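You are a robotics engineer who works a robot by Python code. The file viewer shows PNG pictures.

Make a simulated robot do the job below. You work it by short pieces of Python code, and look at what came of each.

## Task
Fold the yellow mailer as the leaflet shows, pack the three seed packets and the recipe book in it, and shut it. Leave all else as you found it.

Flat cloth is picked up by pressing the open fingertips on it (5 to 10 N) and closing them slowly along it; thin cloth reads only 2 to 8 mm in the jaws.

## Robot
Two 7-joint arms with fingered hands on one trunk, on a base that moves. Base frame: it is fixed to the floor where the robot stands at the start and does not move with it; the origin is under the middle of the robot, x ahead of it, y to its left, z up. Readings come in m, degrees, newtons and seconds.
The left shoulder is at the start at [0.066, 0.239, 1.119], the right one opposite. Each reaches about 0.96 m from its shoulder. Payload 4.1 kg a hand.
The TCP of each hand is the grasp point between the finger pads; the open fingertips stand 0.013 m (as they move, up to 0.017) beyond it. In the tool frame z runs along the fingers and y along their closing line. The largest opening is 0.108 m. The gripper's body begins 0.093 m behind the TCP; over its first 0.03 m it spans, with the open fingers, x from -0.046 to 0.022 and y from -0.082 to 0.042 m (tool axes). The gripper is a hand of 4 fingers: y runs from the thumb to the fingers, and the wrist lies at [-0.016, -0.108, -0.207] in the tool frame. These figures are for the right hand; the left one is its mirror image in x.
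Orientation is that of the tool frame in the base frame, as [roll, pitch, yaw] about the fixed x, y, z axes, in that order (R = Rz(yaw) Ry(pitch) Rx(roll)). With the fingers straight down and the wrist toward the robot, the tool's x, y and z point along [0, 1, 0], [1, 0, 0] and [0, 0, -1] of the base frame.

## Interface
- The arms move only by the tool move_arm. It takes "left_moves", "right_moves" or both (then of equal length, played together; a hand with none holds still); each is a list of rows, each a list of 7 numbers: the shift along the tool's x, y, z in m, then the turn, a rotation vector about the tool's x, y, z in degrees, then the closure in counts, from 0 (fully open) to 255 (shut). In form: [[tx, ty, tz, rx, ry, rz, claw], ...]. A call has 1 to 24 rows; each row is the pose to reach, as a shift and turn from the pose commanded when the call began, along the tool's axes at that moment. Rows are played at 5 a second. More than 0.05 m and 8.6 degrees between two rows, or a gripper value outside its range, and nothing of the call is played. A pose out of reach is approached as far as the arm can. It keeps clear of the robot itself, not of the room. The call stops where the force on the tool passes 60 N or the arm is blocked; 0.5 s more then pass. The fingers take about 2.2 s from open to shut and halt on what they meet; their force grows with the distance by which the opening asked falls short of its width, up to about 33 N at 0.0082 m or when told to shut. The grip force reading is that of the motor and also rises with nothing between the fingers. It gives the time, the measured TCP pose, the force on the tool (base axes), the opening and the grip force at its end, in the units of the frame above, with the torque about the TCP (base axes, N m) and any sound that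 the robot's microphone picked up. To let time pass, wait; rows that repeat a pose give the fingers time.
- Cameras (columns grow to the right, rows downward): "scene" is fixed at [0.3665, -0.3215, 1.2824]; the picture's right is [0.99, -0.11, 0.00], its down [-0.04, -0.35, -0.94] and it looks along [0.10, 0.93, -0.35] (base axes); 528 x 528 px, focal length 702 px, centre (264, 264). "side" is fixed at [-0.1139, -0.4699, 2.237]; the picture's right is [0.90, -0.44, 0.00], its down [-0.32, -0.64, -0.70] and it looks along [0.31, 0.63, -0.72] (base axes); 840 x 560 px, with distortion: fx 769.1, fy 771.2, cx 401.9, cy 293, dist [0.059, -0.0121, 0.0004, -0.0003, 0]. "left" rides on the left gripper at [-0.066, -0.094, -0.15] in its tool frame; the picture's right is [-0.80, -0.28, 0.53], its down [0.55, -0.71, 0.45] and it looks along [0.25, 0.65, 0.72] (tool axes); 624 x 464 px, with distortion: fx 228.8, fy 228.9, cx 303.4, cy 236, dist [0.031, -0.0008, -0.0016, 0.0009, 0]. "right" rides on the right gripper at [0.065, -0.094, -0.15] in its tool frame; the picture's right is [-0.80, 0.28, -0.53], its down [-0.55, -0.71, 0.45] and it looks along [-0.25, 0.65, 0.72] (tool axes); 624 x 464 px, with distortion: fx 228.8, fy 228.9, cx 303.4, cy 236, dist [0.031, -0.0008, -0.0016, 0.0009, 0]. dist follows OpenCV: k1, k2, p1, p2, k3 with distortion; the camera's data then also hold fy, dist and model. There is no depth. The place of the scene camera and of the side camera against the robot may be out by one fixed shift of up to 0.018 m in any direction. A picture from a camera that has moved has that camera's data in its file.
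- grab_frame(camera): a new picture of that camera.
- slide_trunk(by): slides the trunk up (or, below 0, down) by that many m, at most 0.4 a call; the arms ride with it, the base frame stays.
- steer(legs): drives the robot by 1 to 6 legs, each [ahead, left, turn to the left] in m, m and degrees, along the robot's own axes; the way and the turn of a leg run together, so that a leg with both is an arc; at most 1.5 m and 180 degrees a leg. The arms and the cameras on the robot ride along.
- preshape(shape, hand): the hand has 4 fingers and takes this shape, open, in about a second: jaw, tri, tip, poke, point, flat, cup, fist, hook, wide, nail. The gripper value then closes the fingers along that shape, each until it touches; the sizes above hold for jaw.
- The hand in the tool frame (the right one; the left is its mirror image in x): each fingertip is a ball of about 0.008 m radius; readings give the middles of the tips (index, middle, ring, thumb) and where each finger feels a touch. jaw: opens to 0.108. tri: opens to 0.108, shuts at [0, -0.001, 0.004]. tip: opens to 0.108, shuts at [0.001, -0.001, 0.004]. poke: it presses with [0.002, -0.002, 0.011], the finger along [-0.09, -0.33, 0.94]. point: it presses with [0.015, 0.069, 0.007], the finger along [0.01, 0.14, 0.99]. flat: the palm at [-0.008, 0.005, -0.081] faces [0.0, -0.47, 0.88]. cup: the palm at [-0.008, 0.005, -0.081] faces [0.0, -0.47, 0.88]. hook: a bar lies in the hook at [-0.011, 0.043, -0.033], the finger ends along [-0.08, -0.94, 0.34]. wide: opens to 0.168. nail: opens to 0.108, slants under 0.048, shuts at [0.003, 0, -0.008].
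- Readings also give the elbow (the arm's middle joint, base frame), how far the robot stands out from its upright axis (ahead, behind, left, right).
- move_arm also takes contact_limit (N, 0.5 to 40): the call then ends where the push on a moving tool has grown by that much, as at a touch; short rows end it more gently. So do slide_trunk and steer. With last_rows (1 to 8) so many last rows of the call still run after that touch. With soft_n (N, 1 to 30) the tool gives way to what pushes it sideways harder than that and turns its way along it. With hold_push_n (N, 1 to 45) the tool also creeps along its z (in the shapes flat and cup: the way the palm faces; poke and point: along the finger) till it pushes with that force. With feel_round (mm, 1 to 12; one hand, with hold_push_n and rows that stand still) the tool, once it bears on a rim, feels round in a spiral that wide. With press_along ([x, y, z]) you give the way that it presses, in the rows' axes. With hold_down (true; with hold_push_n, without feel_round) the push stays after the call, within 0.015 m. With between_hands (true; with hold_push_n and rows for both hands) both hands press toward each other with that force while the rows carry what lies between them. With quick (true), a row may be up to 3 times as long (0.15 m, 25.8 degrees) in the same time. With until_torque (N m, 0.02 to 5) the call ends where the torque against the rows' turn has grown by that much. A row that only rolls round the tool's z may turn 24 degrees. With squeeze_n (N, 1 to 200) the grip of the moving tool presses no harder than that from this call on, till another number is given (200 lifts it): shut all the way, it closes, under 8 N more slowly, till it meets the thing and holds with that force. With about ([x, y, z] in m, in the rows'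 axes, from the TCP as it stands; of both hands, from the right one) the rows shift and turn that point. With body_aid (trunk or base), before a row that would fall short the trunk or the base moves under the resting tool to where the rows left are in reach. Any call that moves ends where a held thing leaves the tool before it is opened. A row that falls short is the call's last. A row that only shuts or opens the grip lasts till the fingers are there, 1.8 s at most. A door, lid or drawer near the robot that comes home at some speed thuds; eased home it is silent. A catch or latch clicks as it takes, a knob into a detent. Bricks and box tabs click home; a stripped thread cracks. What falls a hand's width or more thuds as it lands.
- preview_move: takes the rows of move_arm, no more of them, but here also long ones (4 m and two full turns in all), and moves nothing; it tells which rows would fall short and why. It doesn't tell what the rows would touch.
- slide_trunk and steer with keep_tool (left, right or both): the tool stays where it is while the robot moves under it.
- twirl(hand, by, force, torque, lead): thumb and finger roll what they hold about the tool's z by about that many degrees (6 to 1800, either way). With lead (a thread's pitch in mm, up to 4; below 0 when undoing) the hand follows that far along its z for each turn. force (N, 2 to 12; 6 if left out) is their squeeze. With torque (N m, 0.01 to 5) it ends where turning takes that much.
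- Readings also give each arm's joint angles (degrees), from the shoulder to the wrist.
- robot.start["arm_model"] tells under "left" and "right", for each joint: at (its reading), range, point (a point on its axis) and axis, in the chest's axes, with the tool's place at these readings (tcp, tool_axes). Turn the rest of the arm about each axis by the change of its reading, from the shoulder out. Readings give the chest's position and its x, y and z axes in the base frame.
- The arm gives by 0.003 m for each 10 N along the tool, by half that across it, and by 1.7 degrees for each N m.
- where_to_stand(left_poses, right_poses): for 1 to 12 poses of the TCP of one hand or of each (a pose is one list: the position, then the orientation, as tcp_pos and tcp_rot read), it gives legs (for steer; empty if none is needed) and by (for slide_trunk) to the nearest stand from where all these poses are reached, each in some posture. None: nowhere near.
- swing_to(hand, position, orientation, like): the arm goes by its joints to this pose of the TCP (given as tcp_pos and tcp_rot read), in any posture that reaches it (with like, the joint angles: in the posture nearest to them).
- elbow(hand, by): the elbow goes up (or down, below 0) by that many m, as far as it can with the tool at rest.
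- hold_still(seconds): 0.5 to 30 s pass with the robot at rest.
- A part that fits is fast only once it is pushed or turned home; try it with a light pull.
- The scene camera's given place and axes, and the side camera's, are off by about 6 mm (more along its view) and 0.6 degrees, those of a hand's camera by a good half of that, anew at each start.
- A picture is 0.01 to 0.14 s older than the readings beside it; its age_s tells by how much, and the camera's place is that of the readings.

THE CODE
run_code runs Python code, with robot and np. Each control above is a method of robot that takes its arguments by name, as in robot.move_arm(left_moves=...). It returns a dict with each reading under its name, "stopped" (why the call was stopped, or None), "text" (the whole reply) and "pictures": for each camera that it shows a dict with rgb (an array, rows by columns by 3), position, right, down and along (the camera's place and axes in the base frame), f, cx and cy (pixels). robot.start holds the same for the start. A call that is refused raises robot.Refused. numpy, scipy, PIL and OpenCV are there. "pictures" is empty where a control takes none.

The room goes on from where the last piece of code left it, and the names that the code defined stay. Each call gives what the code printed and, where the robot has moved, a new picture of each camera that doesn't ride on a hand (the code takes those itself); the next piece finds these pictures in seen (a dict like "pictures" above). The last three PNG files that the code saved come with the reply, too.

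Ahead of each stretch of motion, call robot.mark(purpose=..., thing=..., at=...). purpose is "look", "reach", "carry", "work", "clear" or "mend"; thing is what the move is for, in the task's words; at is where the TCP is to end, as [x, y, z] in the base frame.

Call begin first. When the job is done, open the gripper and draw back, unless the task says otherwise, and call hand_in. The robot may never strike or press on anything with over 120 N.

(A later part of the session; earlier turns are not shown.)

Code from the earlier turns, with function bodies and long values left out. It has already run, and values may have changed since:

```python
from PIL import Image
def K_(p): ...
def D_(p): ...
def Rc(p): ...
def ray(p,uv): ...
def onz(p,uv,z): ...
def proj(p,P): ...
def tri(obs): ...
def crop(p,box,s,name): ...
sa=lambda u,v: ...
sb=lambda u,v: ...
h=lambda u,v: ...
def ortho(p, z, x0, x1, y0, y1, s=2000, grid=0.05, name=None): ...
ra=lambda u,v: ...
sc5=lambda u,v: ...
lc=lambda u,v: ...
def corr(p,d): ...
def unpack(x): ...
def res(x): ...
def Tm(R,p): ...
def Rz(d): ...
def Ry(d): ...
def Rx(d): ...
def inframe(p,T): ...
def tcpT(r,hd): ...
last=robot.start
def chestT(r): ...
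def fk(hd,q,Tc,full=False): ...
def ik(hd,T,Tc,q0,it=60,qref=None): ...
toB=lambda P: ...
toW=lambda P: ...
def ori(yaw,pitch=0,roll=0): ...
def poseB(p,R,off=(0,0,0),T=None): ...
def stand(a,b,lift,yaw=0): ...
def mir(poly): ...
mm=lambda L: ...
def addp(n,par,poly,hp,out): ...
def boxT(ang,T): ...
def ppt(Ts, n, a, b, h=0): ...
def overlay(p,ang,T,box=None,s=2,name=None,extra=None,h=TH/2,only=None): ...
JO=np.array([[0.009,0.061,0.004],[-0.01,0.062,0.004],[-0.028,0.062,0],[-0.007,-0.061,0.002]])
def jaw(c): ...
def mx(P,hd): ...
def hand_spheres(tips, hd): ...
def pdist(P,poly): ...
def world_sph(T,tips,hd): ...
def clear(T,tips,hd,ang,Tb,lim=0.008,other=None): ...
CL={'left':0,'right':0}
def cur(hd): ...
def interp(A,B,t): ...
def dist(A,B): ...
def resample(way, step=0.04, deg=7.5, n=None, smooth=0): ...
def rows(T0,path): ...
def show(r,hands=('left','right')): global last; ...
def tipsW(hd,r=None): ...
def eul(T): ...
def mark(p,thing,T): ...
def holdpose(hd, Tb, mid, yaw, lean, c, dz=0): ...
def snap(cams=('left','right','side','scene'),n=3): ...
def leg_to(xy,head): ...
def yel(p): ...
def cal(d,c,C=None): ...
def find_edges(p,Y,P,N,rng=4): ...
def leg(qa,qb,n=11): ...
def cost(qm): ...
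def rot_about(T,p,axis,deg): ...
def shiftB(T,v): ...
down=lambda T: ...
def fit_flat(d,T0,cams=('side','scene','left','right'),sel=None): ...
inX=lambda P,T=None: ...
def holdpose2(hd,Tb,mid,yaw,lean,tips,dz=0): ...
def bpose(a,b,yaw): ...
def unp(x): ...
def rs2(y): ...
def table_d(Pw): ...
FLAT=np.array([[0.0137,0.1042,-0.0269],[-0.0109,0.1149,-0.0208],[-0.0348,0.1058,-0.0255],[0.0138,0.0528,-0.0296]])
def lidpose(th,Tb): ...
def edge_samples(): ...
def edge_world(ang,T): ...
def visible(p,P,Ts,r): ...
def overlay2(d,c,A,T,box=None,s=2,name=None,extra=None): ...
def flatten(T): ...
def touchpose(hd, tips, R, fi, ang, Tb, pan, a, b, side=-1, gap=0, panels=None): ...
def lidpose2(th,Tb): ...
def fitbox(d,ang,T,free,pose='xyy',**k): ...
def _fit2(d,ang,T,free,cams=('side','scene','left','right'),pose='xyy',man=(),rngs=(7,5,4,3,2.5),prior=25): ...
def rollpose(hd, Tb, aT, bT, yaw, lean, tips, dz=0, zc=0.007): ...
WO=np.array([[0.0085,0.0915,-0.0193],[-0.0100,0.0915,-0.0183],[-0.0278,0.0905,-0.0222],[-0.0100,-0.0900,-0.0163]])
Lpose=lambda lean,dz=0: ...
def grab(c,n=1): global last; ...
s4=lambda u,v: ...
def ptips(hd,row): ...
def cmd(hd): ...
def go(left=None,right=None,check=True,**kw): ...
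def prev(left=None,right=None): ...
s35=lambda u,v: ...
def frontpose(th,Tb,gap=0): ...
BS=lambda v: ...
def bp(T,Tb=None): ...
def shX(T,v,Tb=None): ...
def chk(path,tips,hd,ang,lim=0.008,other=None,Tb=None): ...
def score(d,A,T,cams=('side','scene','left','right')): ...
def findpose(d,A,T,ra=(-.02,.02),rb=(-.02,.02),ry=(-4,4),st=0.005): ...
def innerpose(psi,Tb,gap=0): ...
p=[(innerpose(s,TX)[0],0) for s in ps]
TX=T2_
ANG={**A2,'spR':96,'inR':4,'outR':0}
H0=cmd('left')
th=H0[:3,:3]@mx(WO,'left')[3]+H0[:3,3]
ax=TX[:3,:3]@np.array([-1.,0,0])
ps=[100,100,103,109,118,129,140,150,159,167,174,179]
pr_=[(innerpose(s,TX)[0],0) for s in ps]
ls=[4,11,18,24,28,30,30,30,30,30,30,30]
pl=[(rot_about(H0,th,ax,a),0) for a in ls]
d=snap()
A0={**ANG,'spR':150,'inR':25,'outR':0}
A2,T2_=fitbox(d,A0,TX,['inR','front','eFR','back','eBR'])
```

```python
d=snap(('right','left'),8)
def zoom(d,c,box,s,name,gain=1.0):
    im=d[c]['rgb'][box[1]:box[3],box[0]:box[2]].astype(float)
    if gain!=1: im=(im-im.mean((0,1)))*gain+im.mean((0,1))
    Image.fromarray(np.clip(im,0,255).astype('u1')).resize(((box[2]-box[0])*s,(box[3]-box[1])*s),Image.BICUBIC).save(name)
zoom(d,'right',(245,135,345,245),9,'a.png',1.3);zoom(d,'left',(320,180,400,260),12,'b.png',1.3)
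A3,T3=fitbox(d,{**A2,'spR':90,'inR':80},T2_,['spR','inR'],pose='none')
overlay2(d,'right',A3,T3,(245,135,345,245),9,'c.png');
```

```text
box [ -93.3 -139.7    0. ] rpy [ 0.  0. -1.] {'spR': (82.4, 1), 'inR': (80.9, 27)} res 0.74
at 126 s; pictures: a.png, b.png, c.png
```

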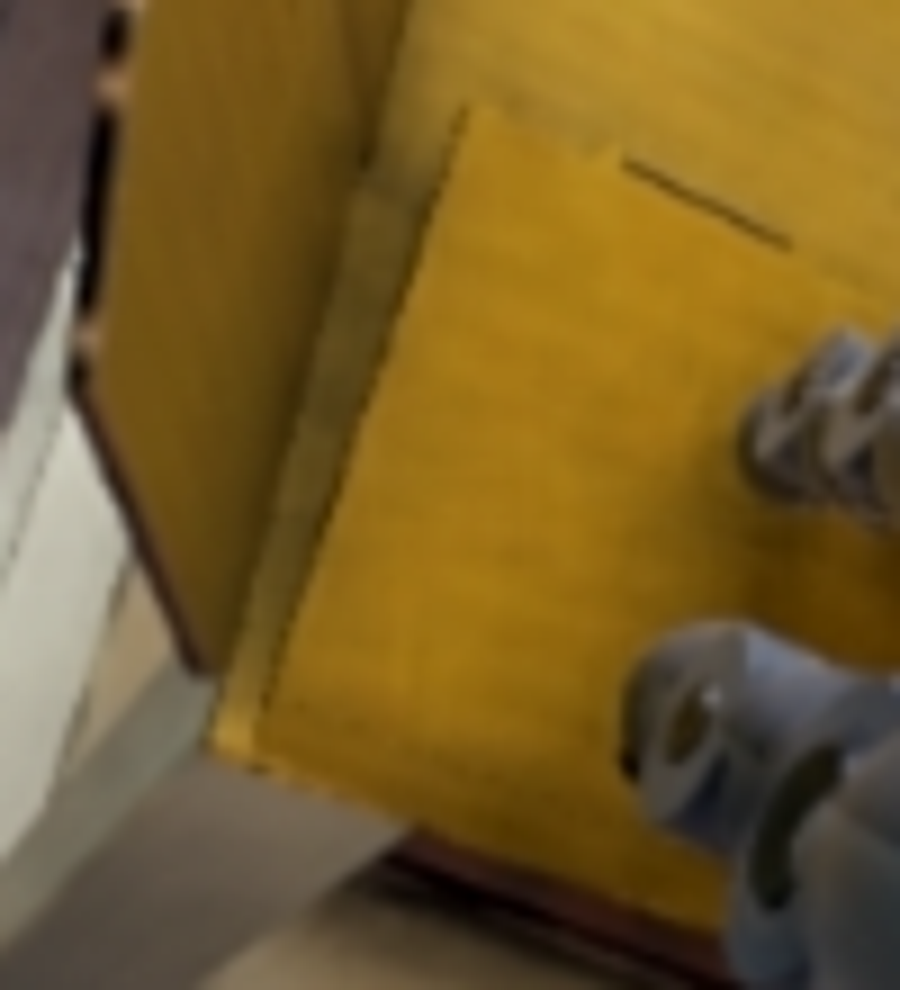

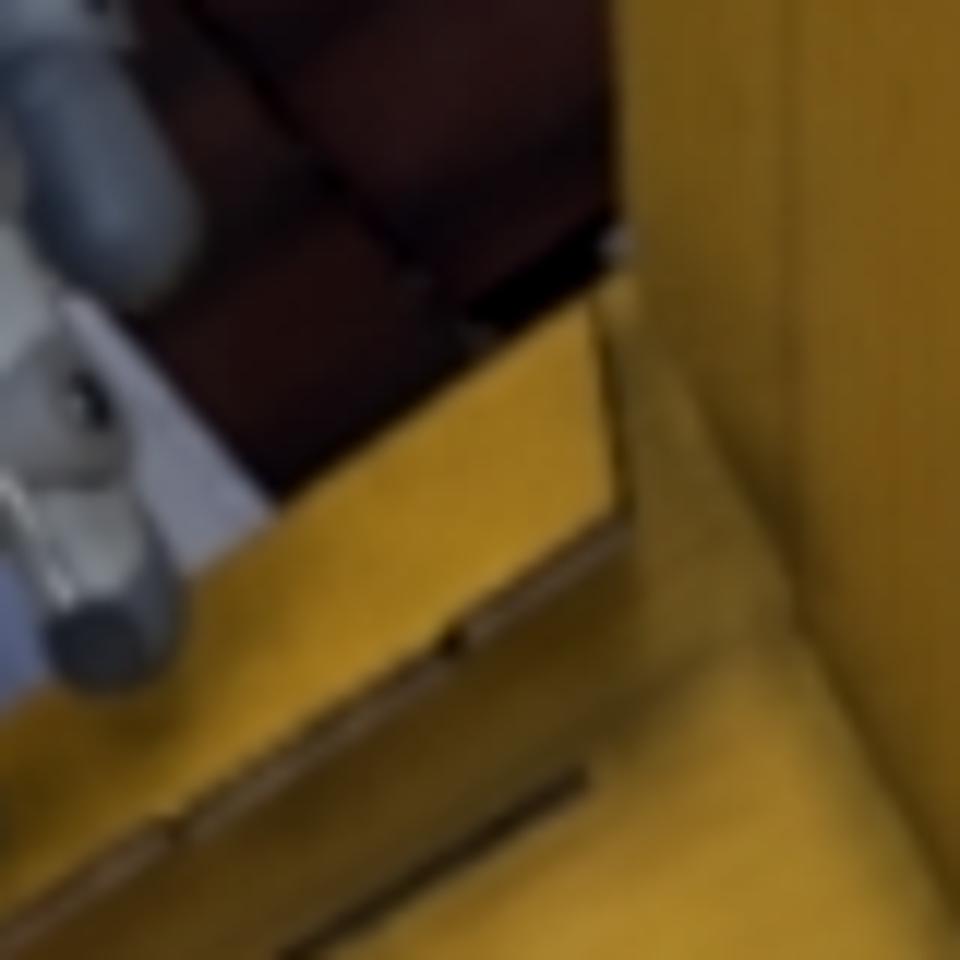

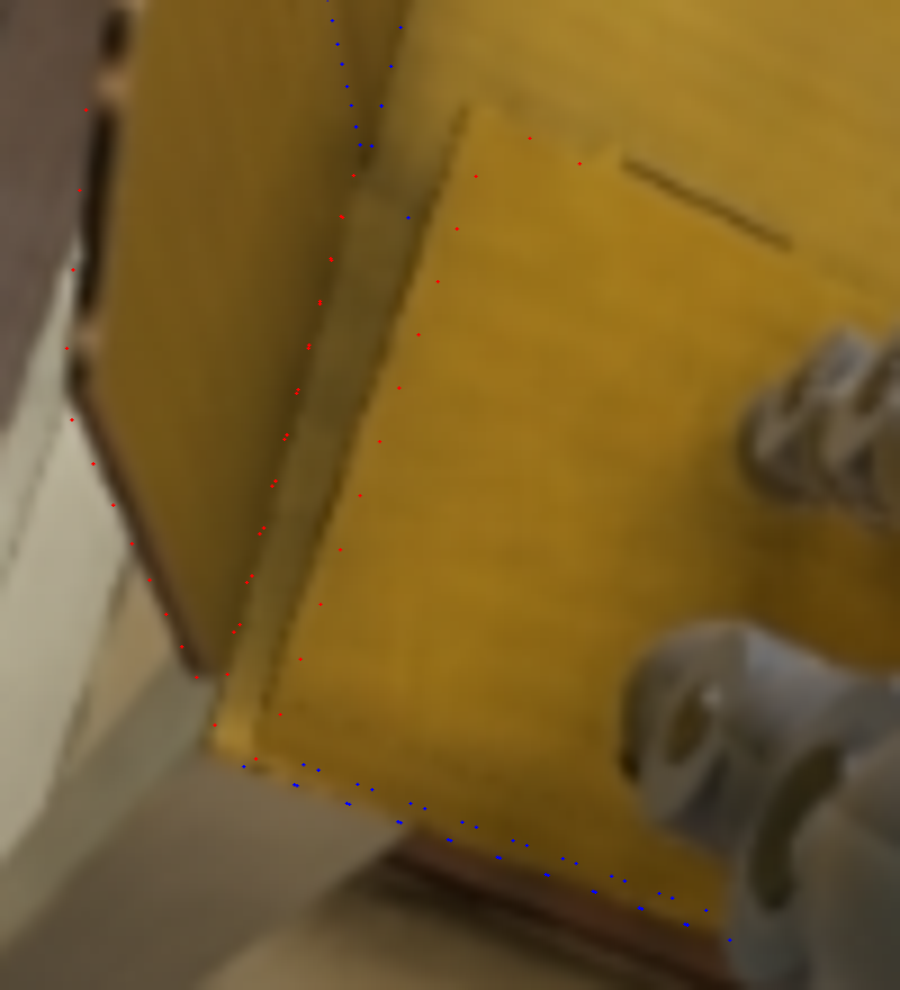

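```python
R0=cmd('right')
p=[(shX(R0,[0,0.0003*k,-0.003*k]),0) for k in (1,2,3,3.3)]
mark('work','mailer: crease the right inner wall',p[-1][0])
r=go(right=p)
print(inX(tipsW('right'),T2_)*1000)
d=snap(('right','left'),6)
zoom(d,'right',(245,135,345,245),9,'a.png',1.3);zoom(d,'left',(320,180,400,260),12,'b.png',1.3)
```

```text
t 126.7 stopped: None {"right joints allow a turn about the tool's z of": [150.0, -150.0], 'stops so far': '1, the hardest at 62 N'}
  left B [-101.8 -200.4   32.1] F [-1.4 -1.4 18.1] M [ 1.55 -0.04  0.08] w 0.1679 g 0.0 q [ 34  22 -45  99  73 -47 -39] elb [-0.36  0.23  0.14] {'left_touch': [None, None, None, [0.0098, -0.093, -0.0117]]}
  right B [-141.4 -385.5   14.2] F [-0.5 -1.   6.5] M [ 0.66 -0.25  0.02] w 0.1037 g 0.1 q [ 31  60 -45 115  72 -68 -23] elb [-0.42 -0.64  0.27] {'right_touch': [None, [-0.011, 0.1167, -0.0168], None, None]}
[[ -26.68275204 -139.87446444   15.0100173 ]
 [  -1.38117018 -136.64404272    7.49241588]
 [  19.21535693 -152.86583012   14.92051687]
 [ -40.87801772 -185.99882976   29.0059937 ]]
at 127 s; pictures: scene, side, a.png, b.png
```

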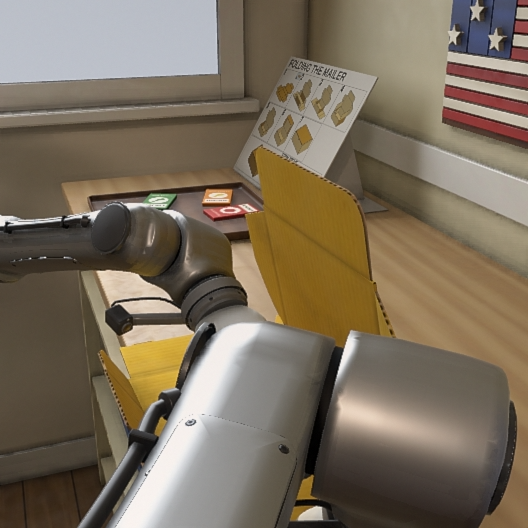

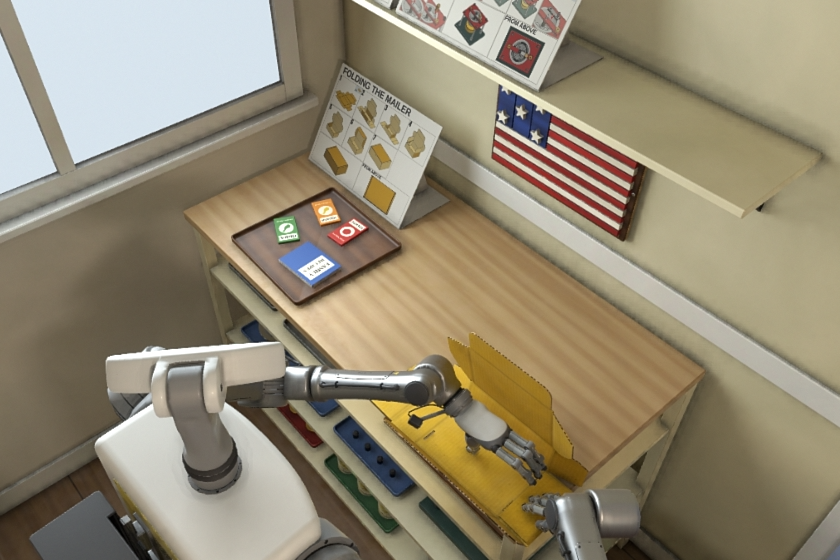

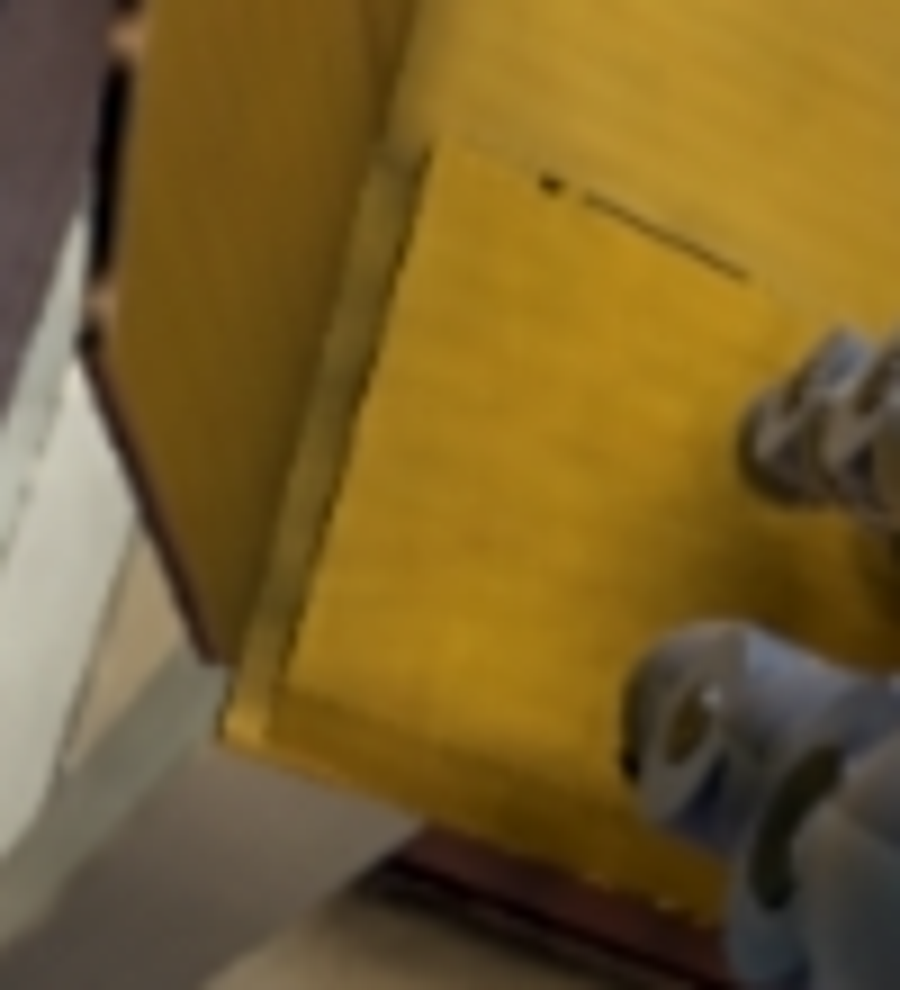

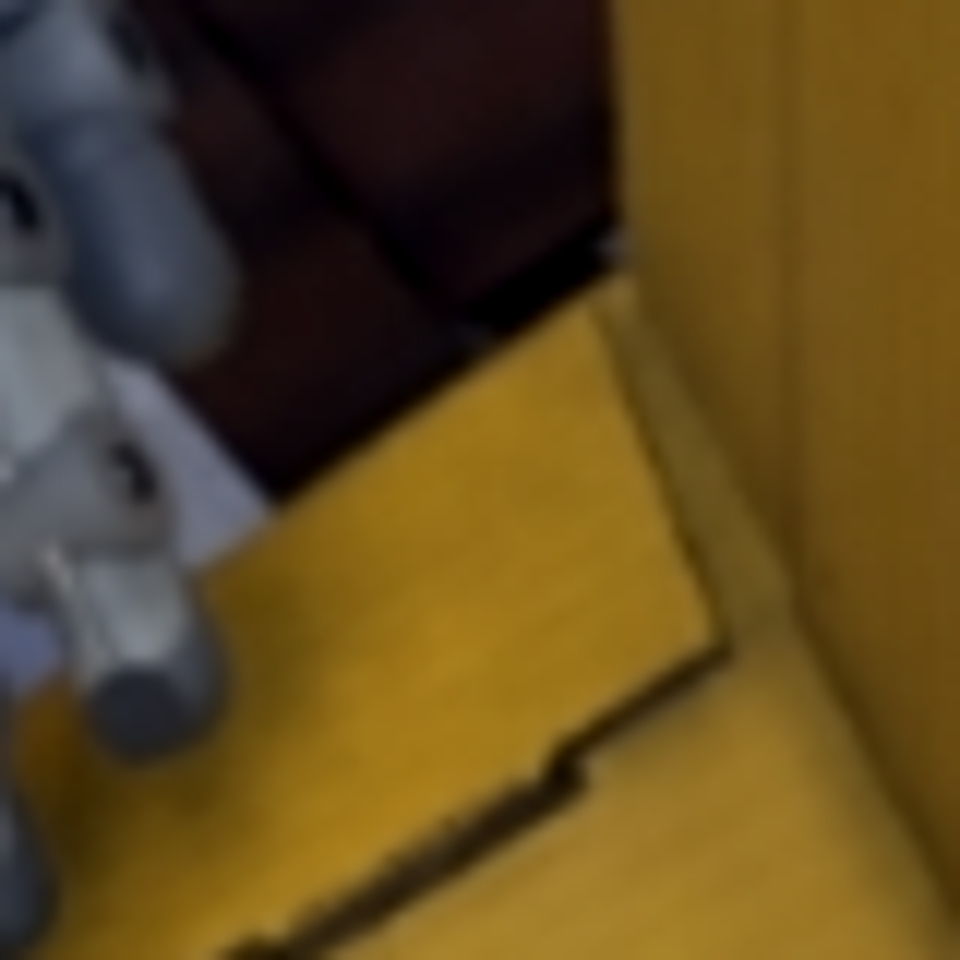

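```python
Hc=cmd('left');WT={}
for c in (0,30,60,90,120,150,180,210,235,255):
    P=ptips('left',[0,0,0,0,0,0,c]);WT[c]=mx((P-Hc[:3,3])@Hc[:3,:3],'left');print(c,(WT[c]*1000).round(1).tolist())
print(robot.preview_move(left_moves=[[0,0,0,0,0,0,120]])['text'])
```

```text
0 [[9.0, 90.7, -18.7], [-10.0, 92.1, -18.8], [-27.2, 92.5, -23.1], [-10.8, -90.9, -17.0]]
30 [[9.0, 90.7, -18.7], [-10.0, 92.1, -18.8], [-27.2, 92.5, -23.1], [-10.8, -90.9, -17.0]]
60 [[9.0, 90.7, -18.7], [-10.0, 92.1, -18.8], [-27.2, 92.5, -23.1], [-10.8, -90.9, -17.0]]
90 [[9.0, 90.7, -18.7], [-10.0, 92.1, -18.8], [-27.2, 92.5, -23.1], [-10.8, -90.9, -17.0]]
120 [[9.0, 90.7, -18.7], [-10.0, 92.1, -18.8], [-27.2, 92.5, -23.1], [-10.8, -90.9, -17.0]]
150 [[9.0, 90.7, -18.7], [-10.0, 92.1, -18.8], [-27.2, 92.5, -23.1], [-10.8, -90.9, -17.0]]
180 [[9.0, 90.7, -18.7], [-10.0, 92.1, -18.8], [-27.2, 92.5, -23.1], [-10.8, -90.9, -17.0]]
210 [[9.0, 90.7, -18.7], [-10.0, 92.1, -18.8], [-27.2, 92.5, -23.1], [-10.8, -90.9, -17.0]]
235 [[9.0, 90.7, -18.7], [-10.0, 92.1, -18.8], [-27.2, 92.5, -23.1], [-10.8, -90.9, -17.0]]
255 [[9.0, 90.7, -18.7], [-10.0, 92.1, -18.8], [-27.2, 92.5, -23.1], [-10.8, -90.9, -17.0]]
every row is in reach
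left fingertips at the last pose, as now bent (base frame): [[0.444, 0.094, 0.928], [0.462, 0.1, 0.93], [0.477, 0.108, 0.935], [0.409, 0.249, 0.838]]
at 127 s; pictures: scene, side
```

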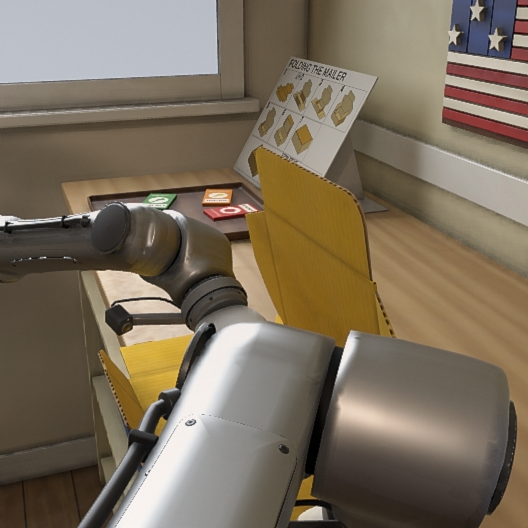

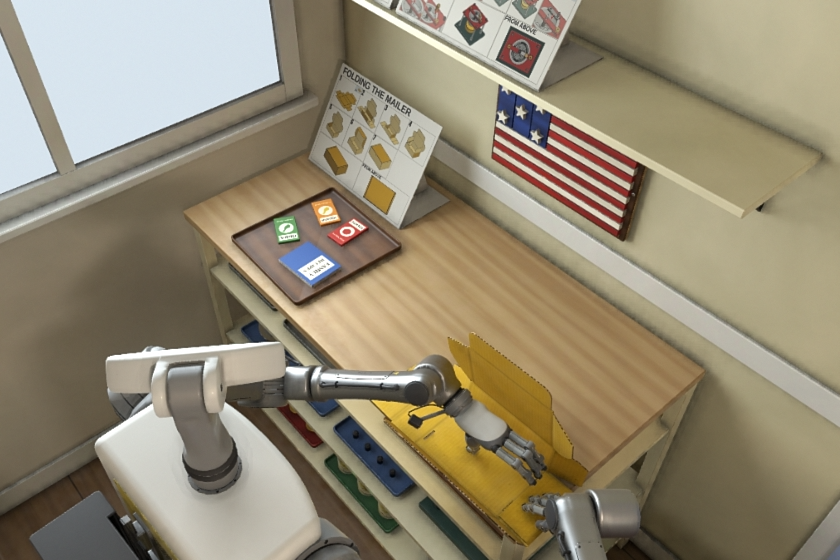

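```python
TX=T2_;ANG={**A2,'spR':165,'inR':15,'outR':0}
def wide(c):
    if c<=91:
        t=c/91;P=WO+(JO-WO)*t;P=P.copy();P[:,2]+=0.008*t*(1-t);return P
    return jaw((c-91)/164*255)
def fpose(hd,tips,fi,p,R,Tb=None): return poseB(p,R,mx(tips,hd)[fi],TX if Tb is None else Tb)
def TP(T,tips,hd,Tb=None): return (inX(mx(tips,hd)@T[:3,:3].T+T[:3,3],Tb)*1000).round(0).tolist()
RF=ori(-35,-15,0);PF=np.array([0.008,0.036,0.0075])
for c in (0,40,70,85,91,100,110):
    T=fpose('left',wide(c),1,PF,RF)
    th_=next(t for t in np.arange(58,110,.5) if 'front' not in clear(T,wide(c),'left',{**ANG,'front':t},TX,0) and 'eFL' not in clear(T,wide(c),'left',{**ANG,'front':t},TX,0))
    print(c,bp(T)[0],TP(T,wide(c),'left'),th_,clear(T,wide(c),'left',{**ANG,'front':th_,'back':88},TX,0.03))
H0=cmd('left');F0=fpose('left',WO,1,PF+[0,0,0.002],RF)
way=[(shX(H0,[0,0,0.016]),0),(shX(interp(H0,F0,.15),[0,0,0.05]),0),(shX(interp(H0,F0,.55),[0,0,0.06]),0),(shX(interp(H0,F0,.95),[0,0,0.045]),0),(shX(F0,[0,0,0.008]),0)]
pl=[(shX(H0,[0,0,0.007]),0),way[0]]+resample(way,0.035,7.8,smooth=2)+[(F0,0)]
chk(pl,WO,'left',ANG,0.02,other=(cur('right'),FLAT,'right'));prev(left=pl)
```

```text
0 [-74.0, 81.0, 14.0] [[-2.0, 21.0, 8.0], [8.0, 36.0, 7.0], [18.0, 51.0, 12.0], [-136.0, 137.0, 53.0]] 58.0 {'base': 'mid2:-1', 'front': 'th2:9', 'eFL': 'th2:7', 'table': 'mid2:1'}
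40 [-61.0, 72.0, 22.0] [[-3.0, 21.0, 8.0], [8.0, 36.0, 8.0], [19.0, 50.0, 11.0], [-116.0, 121.0, 48.0]] 76.0 {'base': 'mid2:-0', 'front': 'th2:0', 'eFL': 'th2:2', 'table': 'mid2:2'}
70 [-52.0, 66.0, 26.0] [[-3.0, 21.0, 8.0], [8.0, 36.0, 8.0], [19.0, 50.0, 11.0], [-101.0, 110.0, 44.0]] 90.0 {'base': 'mid2:-0', 'front': 'th2:0', 'eFL': 'th2:10', 'table': 'mid2:2'}
85 [-48.0, 63.0, 27.0] [[-4.0, 21.0, 8.0], [8.0, 36.0, 8.0], [19.0, 50.0, 11.0], [-94.0, 104.0, 42.0]] 96.0 {'base': 'mid2:-0', 'front': 'th2:0', 'eFL': 'th2:14', 'table': 'mid2:2'}
91 [-46.0, 62.0, 27.0] [[-4.0, 21.0, 8.0], [8.0, 36.0, 8.0], [19.0, 50.0, 11.0], [-91.0, 101.0, 41.0]] 58.0 {'base': 'mid2:-0', 'front': 'th2:1', 'eFL': 'th2:8', 'table': 'mid2:2'}
100 [-44.0, 60.0, 27.0] [[-4.0, 21.0, 8.0], [8.0, 36.0, 7.0], [19.0, 50.0, 11.0], [-86.0, 98.0, 40.0]] 58.0 {'base': 'mid2:-1', 'front': 'th2:4', 'eFL': 'th2:12', 'table': 'mid2:1'}
110 [-41.0, 58.0, 26.0] [[-4.0, 21.0, 8.0], [8.0, 36.0, 8.0], [19.0, 50.0, 11.0], [-81.0, 94.0, 38.0]] 58.0 {'base': 'mid2:-0', 'front': 'th2:7', 'eFL': 'th2:18', 'table': 'mid2:2'}
0 [-8.0, -62.0, 32.0] [-86.0, 30.0, 4.0] 0 {'base': 'th2:-6', 'table': 'th2:-4'}
1 [-8.0, -62.0, 41.0] [-86.0, 30.0, 4.0] 0 {'base': 'th2:3', 'table': 'th2:5'}
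2 [-16.0, -45.0, 64.0] [-80.0, 25.0, 1.0] 0 {}
3 [-24.0, -29.0, 73.0] [-73.0, 20.0, -1.0] 0 {}
4 [-31.0, -12.0, 77.0] [-67.0, 15.0, -2.0] 0 {}
5 [-39.0, 5.0, 77.0] [-61.0, 9.0, -3.0] 0 {}
6 [-47.0, 21.0, 76.0] [-56.0, 4.0, -3.0] 0 {}
7 [-54.0, 38.0, 73.0] [-50.0, -1.0, -3.0] 0 {}
8 [-62.0, 55.0, 67.0] [-44.0, -7.0, -2.0] 0 {}
9 [-69.0, 71.0, 56.0] [-39.0, -12.0, -1.0] 0 {}
10 [-74.0, 81.0, 24.0] [-35.0, -15.0, 0.0] 0 {'base': 'mid2:9', 'front': 'th2:15', 'eFL': 'th2:12', 'table': 'mid2:11'}
11 [-74.0, 81.0, 16.0] [-35.0, -15.0, 0.0] 0 {'base': 'mid2:1', 'front': 'th2:10', 'eFL': 'th2:8', 'table': 'mid2:3'}
every row is in reach
at 127 s; pictures: scene, side
```

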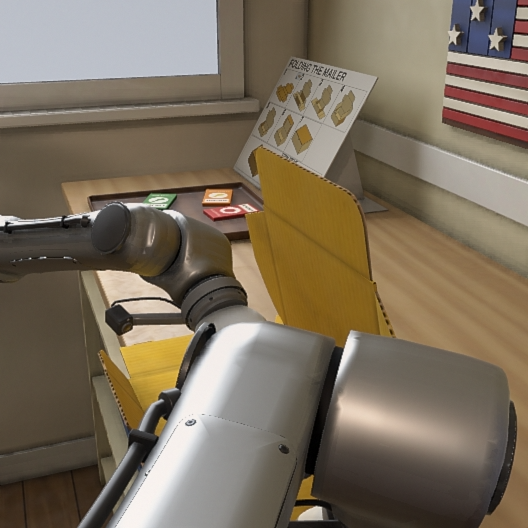

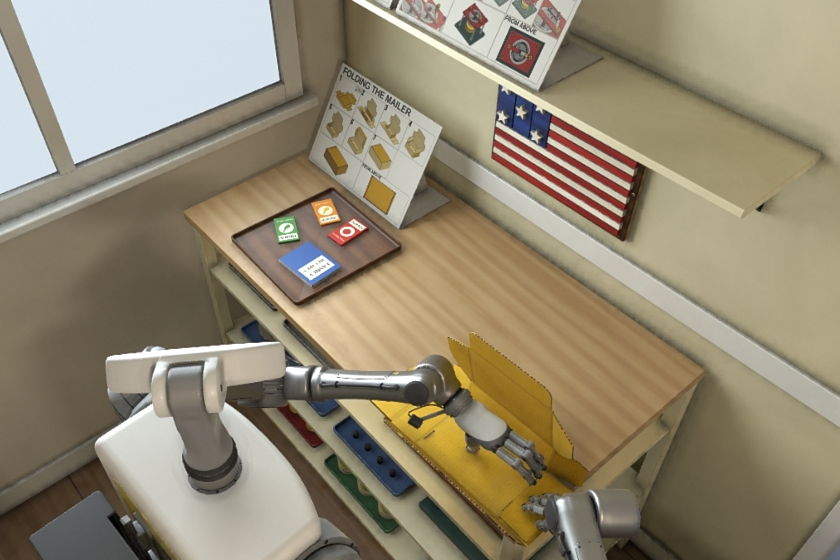

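```python
pl=[(shX(H0,[0,0,0.009]),0),(shX(H0,[0,0,0.02]),0)]+pl[2:]
mark('reach','mailer: base and front wall',F0)
r=go(left=pl)
print(inX(tipsW('left'))*1000)
d=snap();A2,T2_=fitbox(d,ANG,TX,['front','eFR','eFL','back','eBR'])
overlay2(d,'right',A2,T2_,None,2,'a.png');overlay2(d,'left',A2,T2_,None,2,'b.png');
```

```text
t 129.5 stopped: None {"left joints allow a turn about the tool's z of": [220.0, -40.0], 'stops so far': '1, the hardest at 62 N'}
  left B [-167.1  -55.8   17.6] F [-2.4  1.1  3.9] M [0.12 0.06 0.07] w 0.1679 g 0.1 q [ 30  24 -49 118  30 -94  32] elb [-0.38  0.25  0.13] {'left_touch': [None, None, None, [0.0049, -0.0613, -0.027]]}
  right B [-141.3 -385.1   13.3] F [0.6 0.6 5. ] M [ 0.65 -0.27  0.05] w 0.1037 g 0.1 q [ 31  60 -45 115  72 -68 -23] elb [-0.42 -0.65  0.27] {'right_touch': [None, [-0.012, 0.1163, -0.0162], None, None]}
[[  -4.18030126   22.18460819   12.8015808 ]
 [   7.73626525   37.03718481   11.7983807 ]
 [  18.51739159   50.61867322   15.41092652]
 [-137.51825644  139.0102998    57.30110313]]
box [ -91.5 -139.7    0. ] rpy [ 0.   0.  -1.2] {'front': (54.7, 93), 'eFR': (-0.4, 73), 'eFL': (0.3, 24), 'back': (81.4, 0), 'eBR': (-17.0, 43)} res 0.7
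at 129 s; pictures: scene, side, a.png, b.png
```

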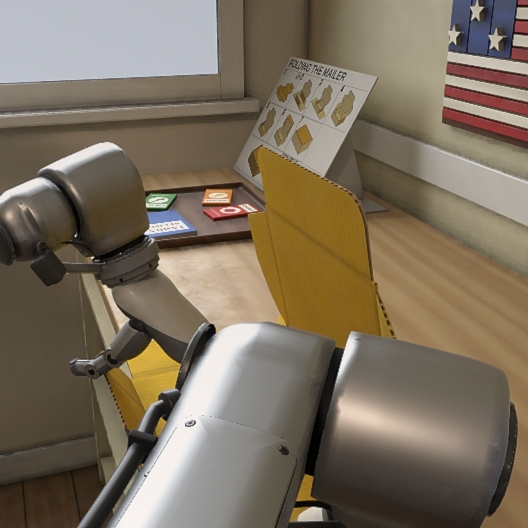

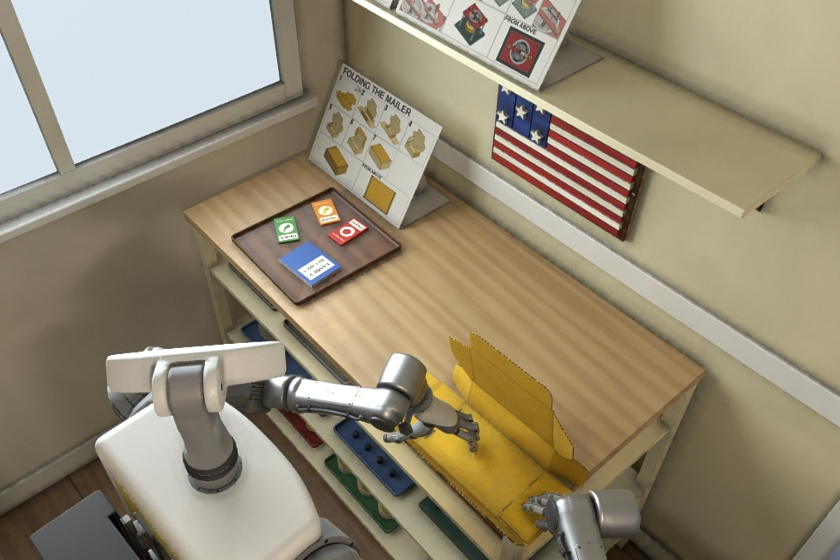

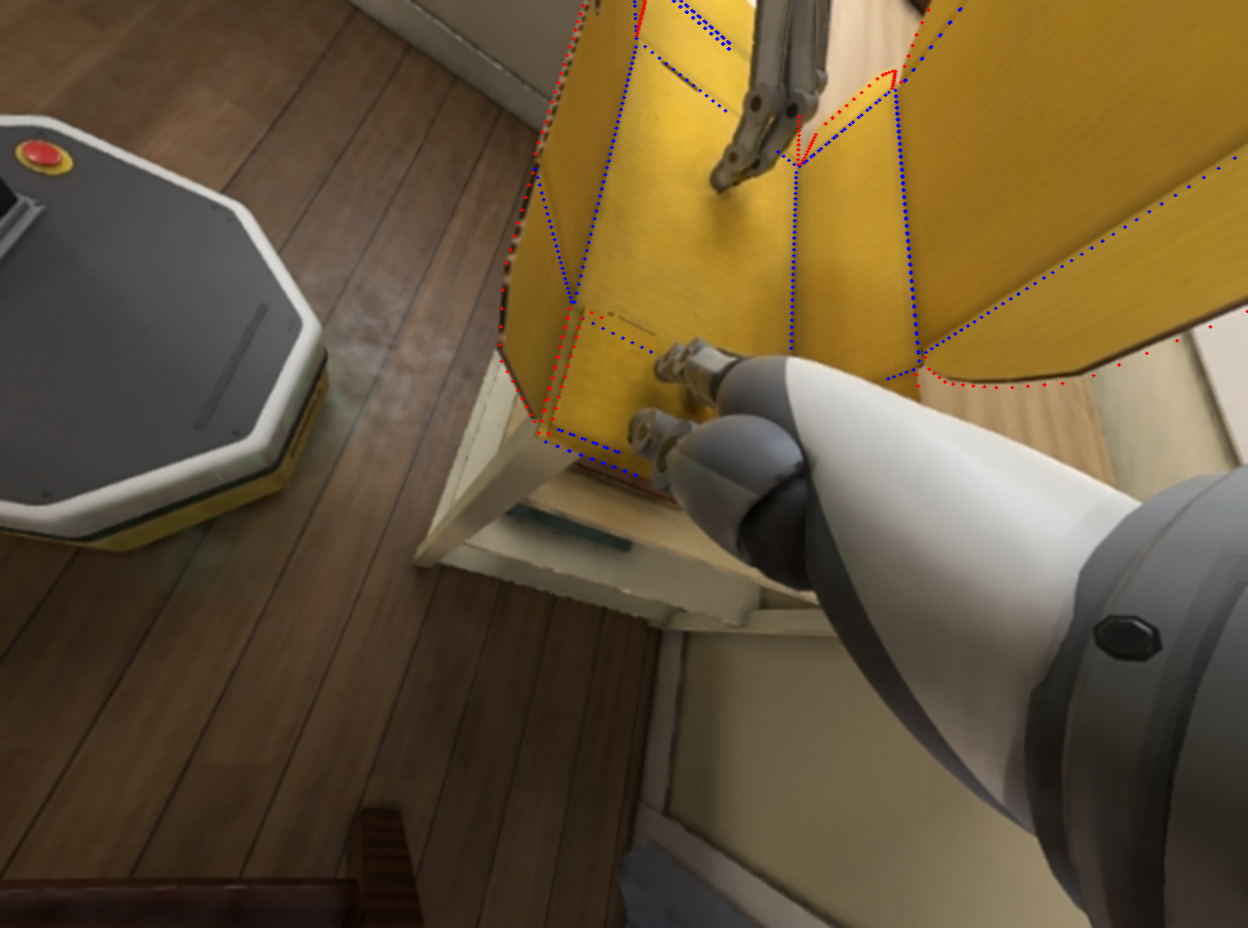

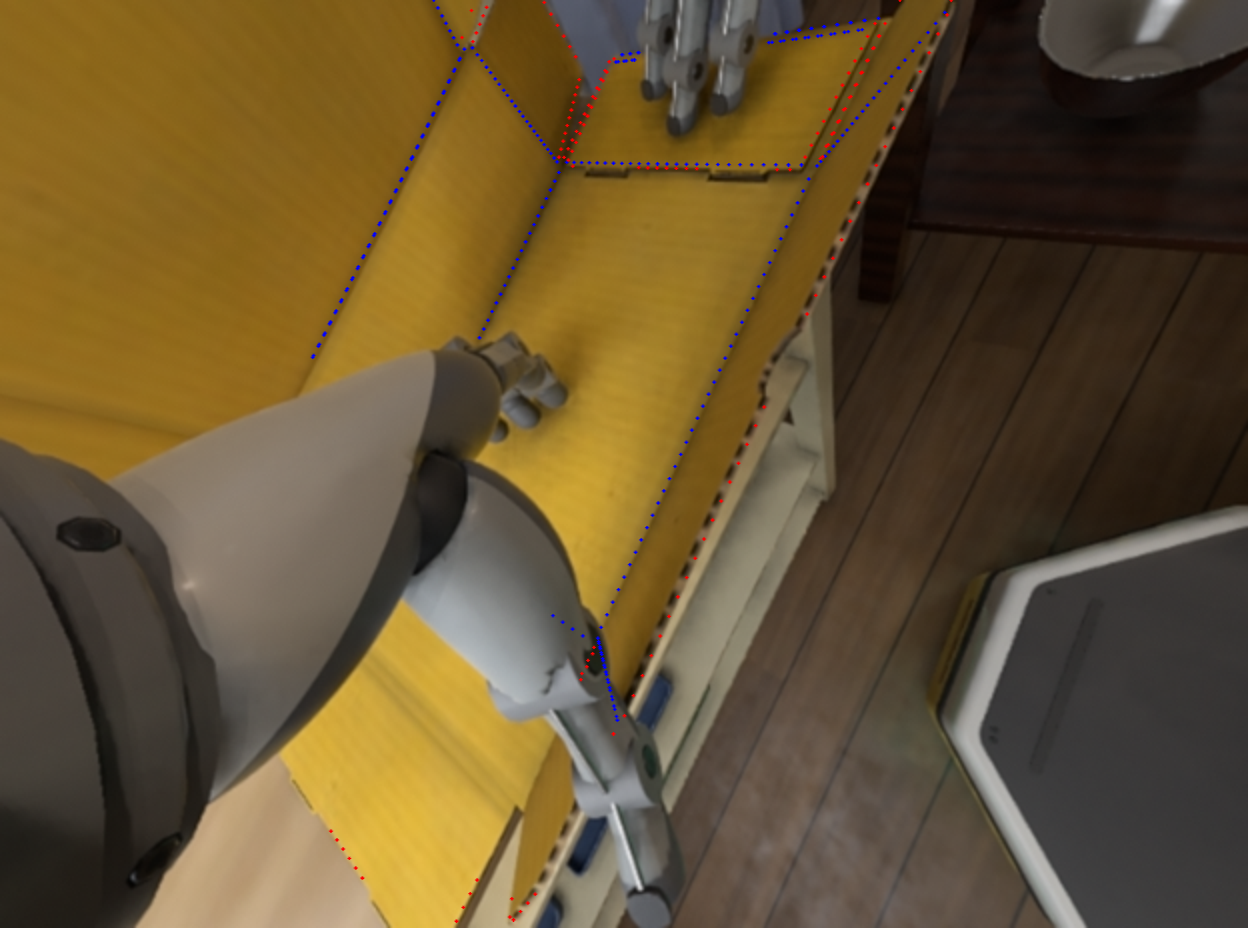

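```python
TX=T2_;ANG={**A2}
H0=cmd('left');print(TP(H0,WO,'left'))
R1=ori(-20,-18,0);P1=np.array([-0.018,0.045,0.0075])
F1=fpose('left',wide(80),1,P1,R1);print(TP(F1,wide(80),'left'))
th0=inX(H0[:3,:3]@mx(WO,'left')[3]+H0[:3,3])[0];th1=inX(F1[:3,:3]@mx(wide(80),'left')[3]+F1[:3,3])[0]
pl=[]
for t,c,da,dz in((0.05,0,-.002,.009),(.25,20,-.005,.016),(.5,40,-.007,.017),(.75,60,-.006,.015),(.95,80,-.003,.009),(1,80,0,.003),(1,80,0,-.001),(1,80,0,-.004)):
    R=TX[:3,:3].T@interp(H0,F1,t)[:3,:3];pl.append((fpose('left',wide(c),3,th0+(th1-th0)*t+[da,0,dz],R),c))
chk(pl,wide,'left',ANG,0.02)
mark('reach','mailer: base and front wall',F1)
r=go(left=pl[:6])
print(inX(tipsW('left'))*1000,(mx(last['left_fingertips'],'left')*1000).tolist(),(wide(80)*1000).round(1).tolist())
d=snap();A2,T2_=fitbox(d,ANG,TX,['front','eFR','eFL','back','eBR'])
overlay2(d,'scene',A2,T2_,(0,150,260,450),3,'a.png');overlay2(d,'left',A2,T2_,None,2,'b.png');
```

```text
[[-4.0, 21.0, 10.0], [6.0, 36.0, 9.0], [16.0, 51.0, 13.0], [-138.0, 136.0, 55.0]]
[[-25.0, 27.0, 8.0], [-18.0, 45.0, 7.0], [-11.0, 62.0, 11.0], [-135.0, 85.0, 49.0]]
0 [-77.0, 79.0, 24.0] [-34.0, -15.0, -0.0] 0 {'base': 'mid2:10', 'front': 'th2:16', 'eFL': 'th2:15', 'table': 'mid2:12'}
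1 [-81.0, 75.0, 36.0] [-31.0, -16.0, -0.0] 20 {'base': 'mid2:16', 'front': 'th2:18', 'eFL': 'th2:19', 'table': 'mid2:18'}
2 [-83.0, 70.0, 41.0] [-27.0, -17.0, -0.0] 40 {'base': 'mid2:17', 'front': 'th2:18', 'table': 'mid2:19'}
3 [-84.0, 63.0, 42.0] [-24.0, -17.0, -0.0] 60 {'base': 'mid2:14', 'front': 'th2:14', 'table': 'mid2:16'}
4 [-83.0, 59.0, 39.0] [-21.0, -18.0, -0.0] 80 {'base': 'mid2:9', 'front': 'th2:7', 'table': 'mid2:11'}
5 [-79.0, 57.0, 33.0] [-20.0, -18.0, -0.0] 80 {'base': 'mid2:2', 'front': 'th2:1', 'table': 'mid2:4'}
6 [-79.0, 57.0, 29.0] [-20.0, -18.0, -0.0] 80 {'base': 'mid2:-2', 'front': 'th2:-1', 'table': 'mid2:0'}
7 [-79.0, 57.0, 26.0] [-20.0, -18.0, -0.0] 80 {'base': 'mid2:-5', 'front': 'th2:-2', 'table': 'mid2:-3'}
t 131.2 stopped: None {"left joints allow a turn about the tool's z of": [230.0, -20.0], 'stops so far': '1, the hardest at 62 N'}
  left B [-169.8  -80.4   32.9] F [-0.4  0.1 -0.5] M [-0.04  0.02  0.02] w 0.1367 g 0.0 q [  32   18  -49  116   25 -104   46] elb [-0.37  0.21  0.12] {}
  right B [-141.  -385.1   13.1] F [-0.1 -0.1  5.1] M [ 0.59 -0.26  0.03] w 0.1037 g 0.0 q [ 31  60 -45 115  72 -68 -23] elb [-0.42 -0.65  0.27] {'right_touch': [None, [-0.0125, 0.116, -0.0154], None, None]}
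[[ -23.34123926   27.69660984   11.91333584]
 [ -16.57405824   45.34765693   11.316848  ]
 [ -10.7683733    61.10690392   14.47756891]
 [-149.29577337   94.07444519   71.38003504]] [[9.0, 66.5, 0.6], [-9.9, 67.0, 1.1], [-26.700000000000003, 66.10000000000001, -1.9], [-10.4, -86.0, -12.6]] [[8.9, 64.7, 2.0], [-10.0, 65.6, 2.2], [-28.0, 65.4, -1.8], [-7.4, -64.5, 0.6]]
box [ -91.5 -139.7    0. ] rpy [ 0.   0.  -1.2] {'front': (55.4, 77), 'eFR': (-0.6, 86), 'eFL': (0.5, 28), 'back': (81.3, 0), 'eBR': (-14.4, 36)} res 0.75
at 132 s; pictures: scene, side, a.png, b.png
```

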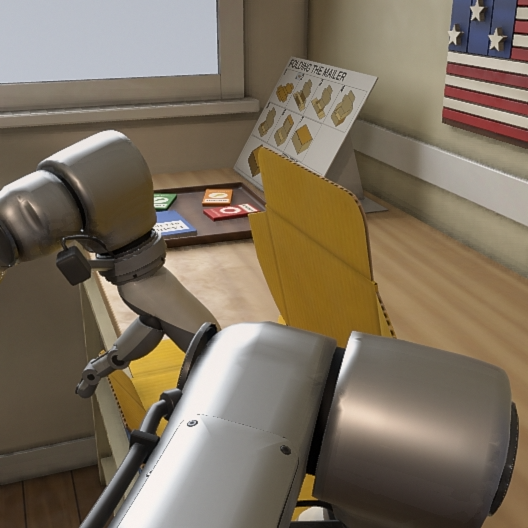

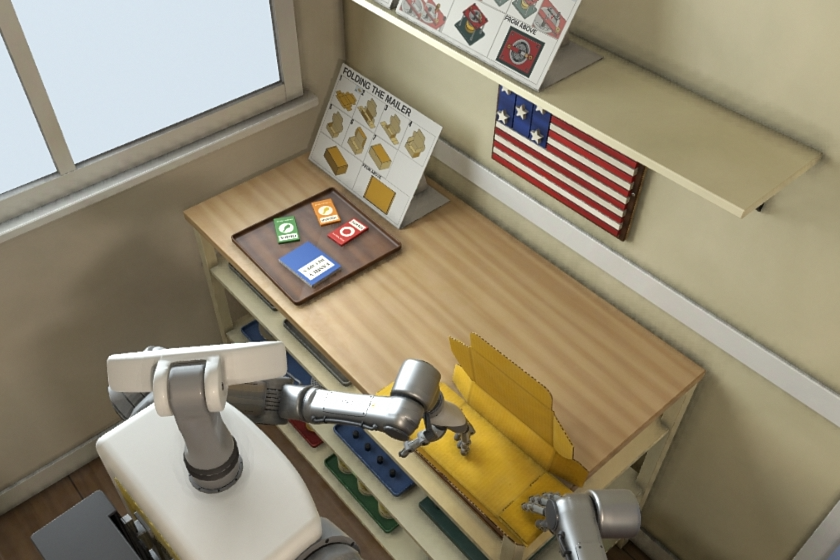

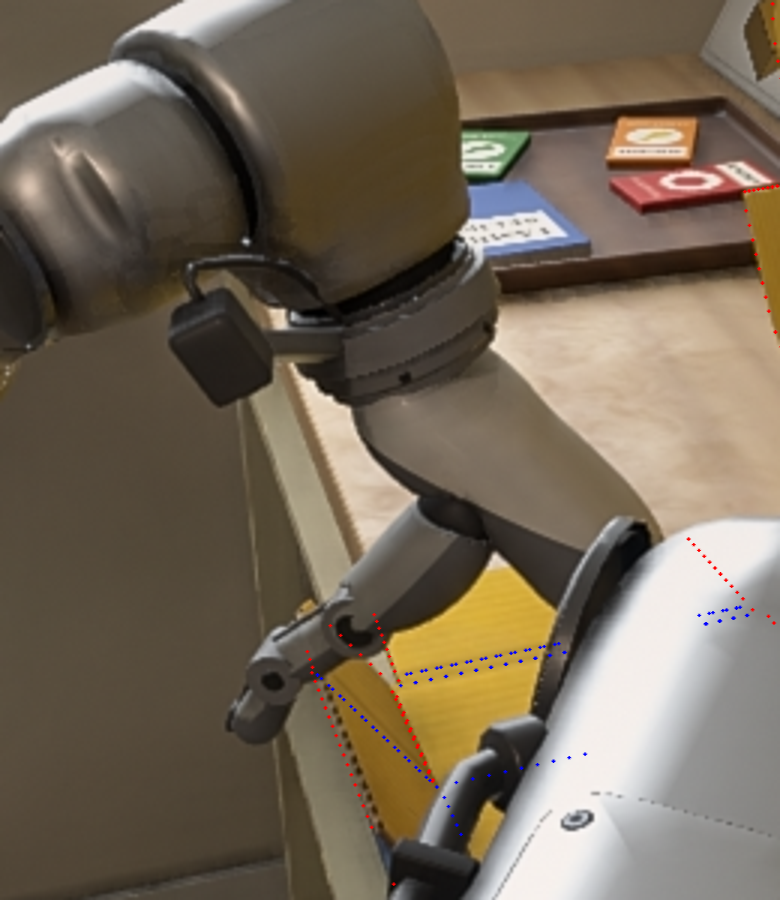

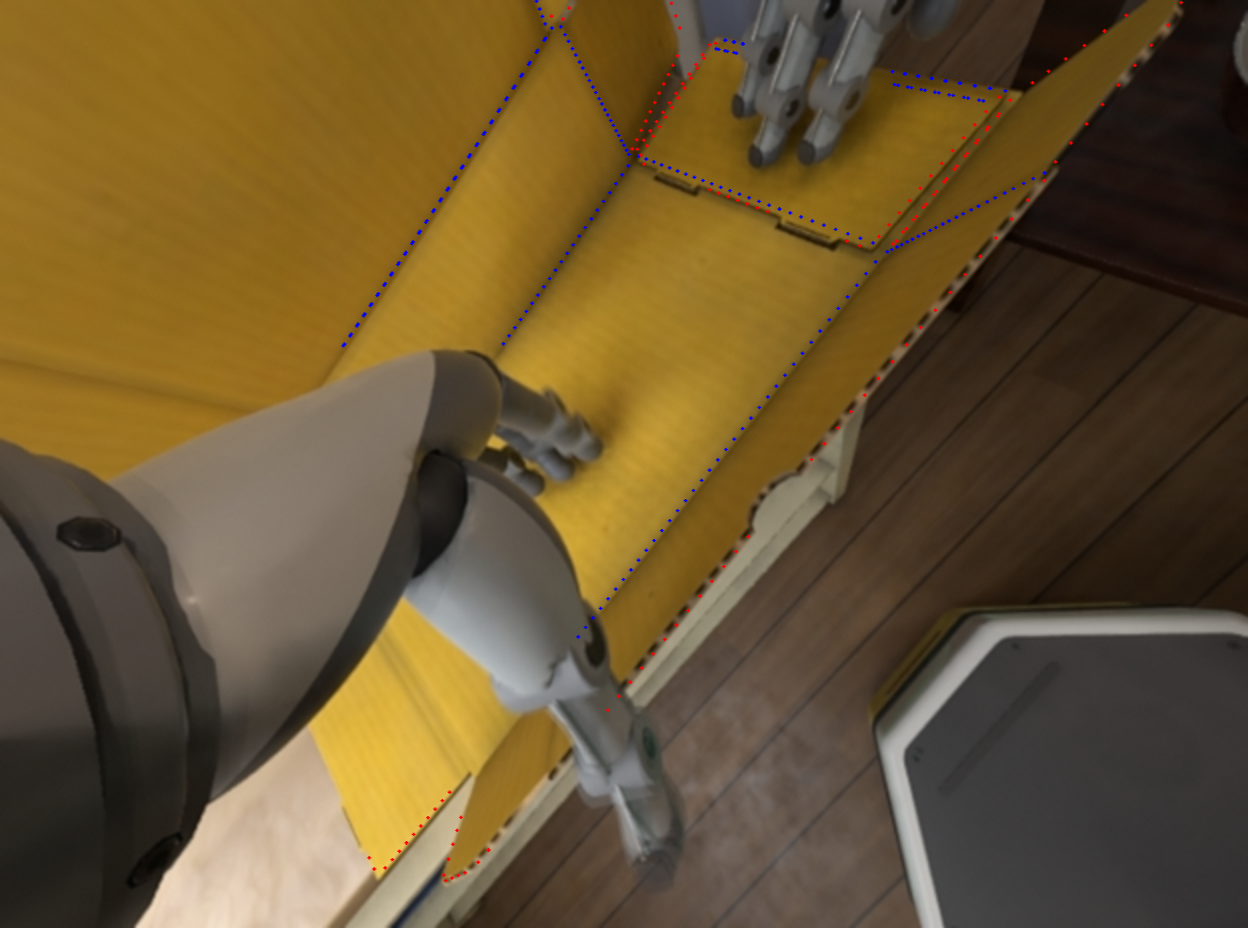

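```python
def tipsnow(hd):
    Hc=cmd(hd);P=ptips(hd,[0,0,0,0,0,0,int(CL[hd])]);return mx((P-Hc[:3,3])@Hc[:3,:3],hd),P
tl,P=tipsnow('left');print((tl*1000).round(1).tolist(),(inX(P)*1000).round(0).tolist())
d=snap();A2,T2_=fitbox(d,ANG,TX,['front','eFR','eFL','back','eBR'])
overlay2(d,'scene',A2,T2_,(0,200,260,450),4,'a.png');overlay2(d,'left',A2,T2_,None,2,'b.png');
```

```text
[[7.8, 65.1, 1.5], [-10.3, 66.2, 2.2], [-27.4, 65.1, -0.6], [-7.6, -70.2, -2.9]] [[-24.0, 28.0, 11.0], [-17.0, 45.0, 10.0], [-12.0, 61.0, 13.0], [-139.0, 86.0, 57.0]]
box [ -91.5 -139.8    0. ] rpy [ 0.   0.  -1.2] {'front': (55.4, 77), 'eFR': (-0.6, 86), 'eFL': (0.5, 28), 'back': (81.3, 0), 'eBR': (-14.3, 36)} res 0.73
at 132 s; pictures: scene, side, a.png, b.png
```

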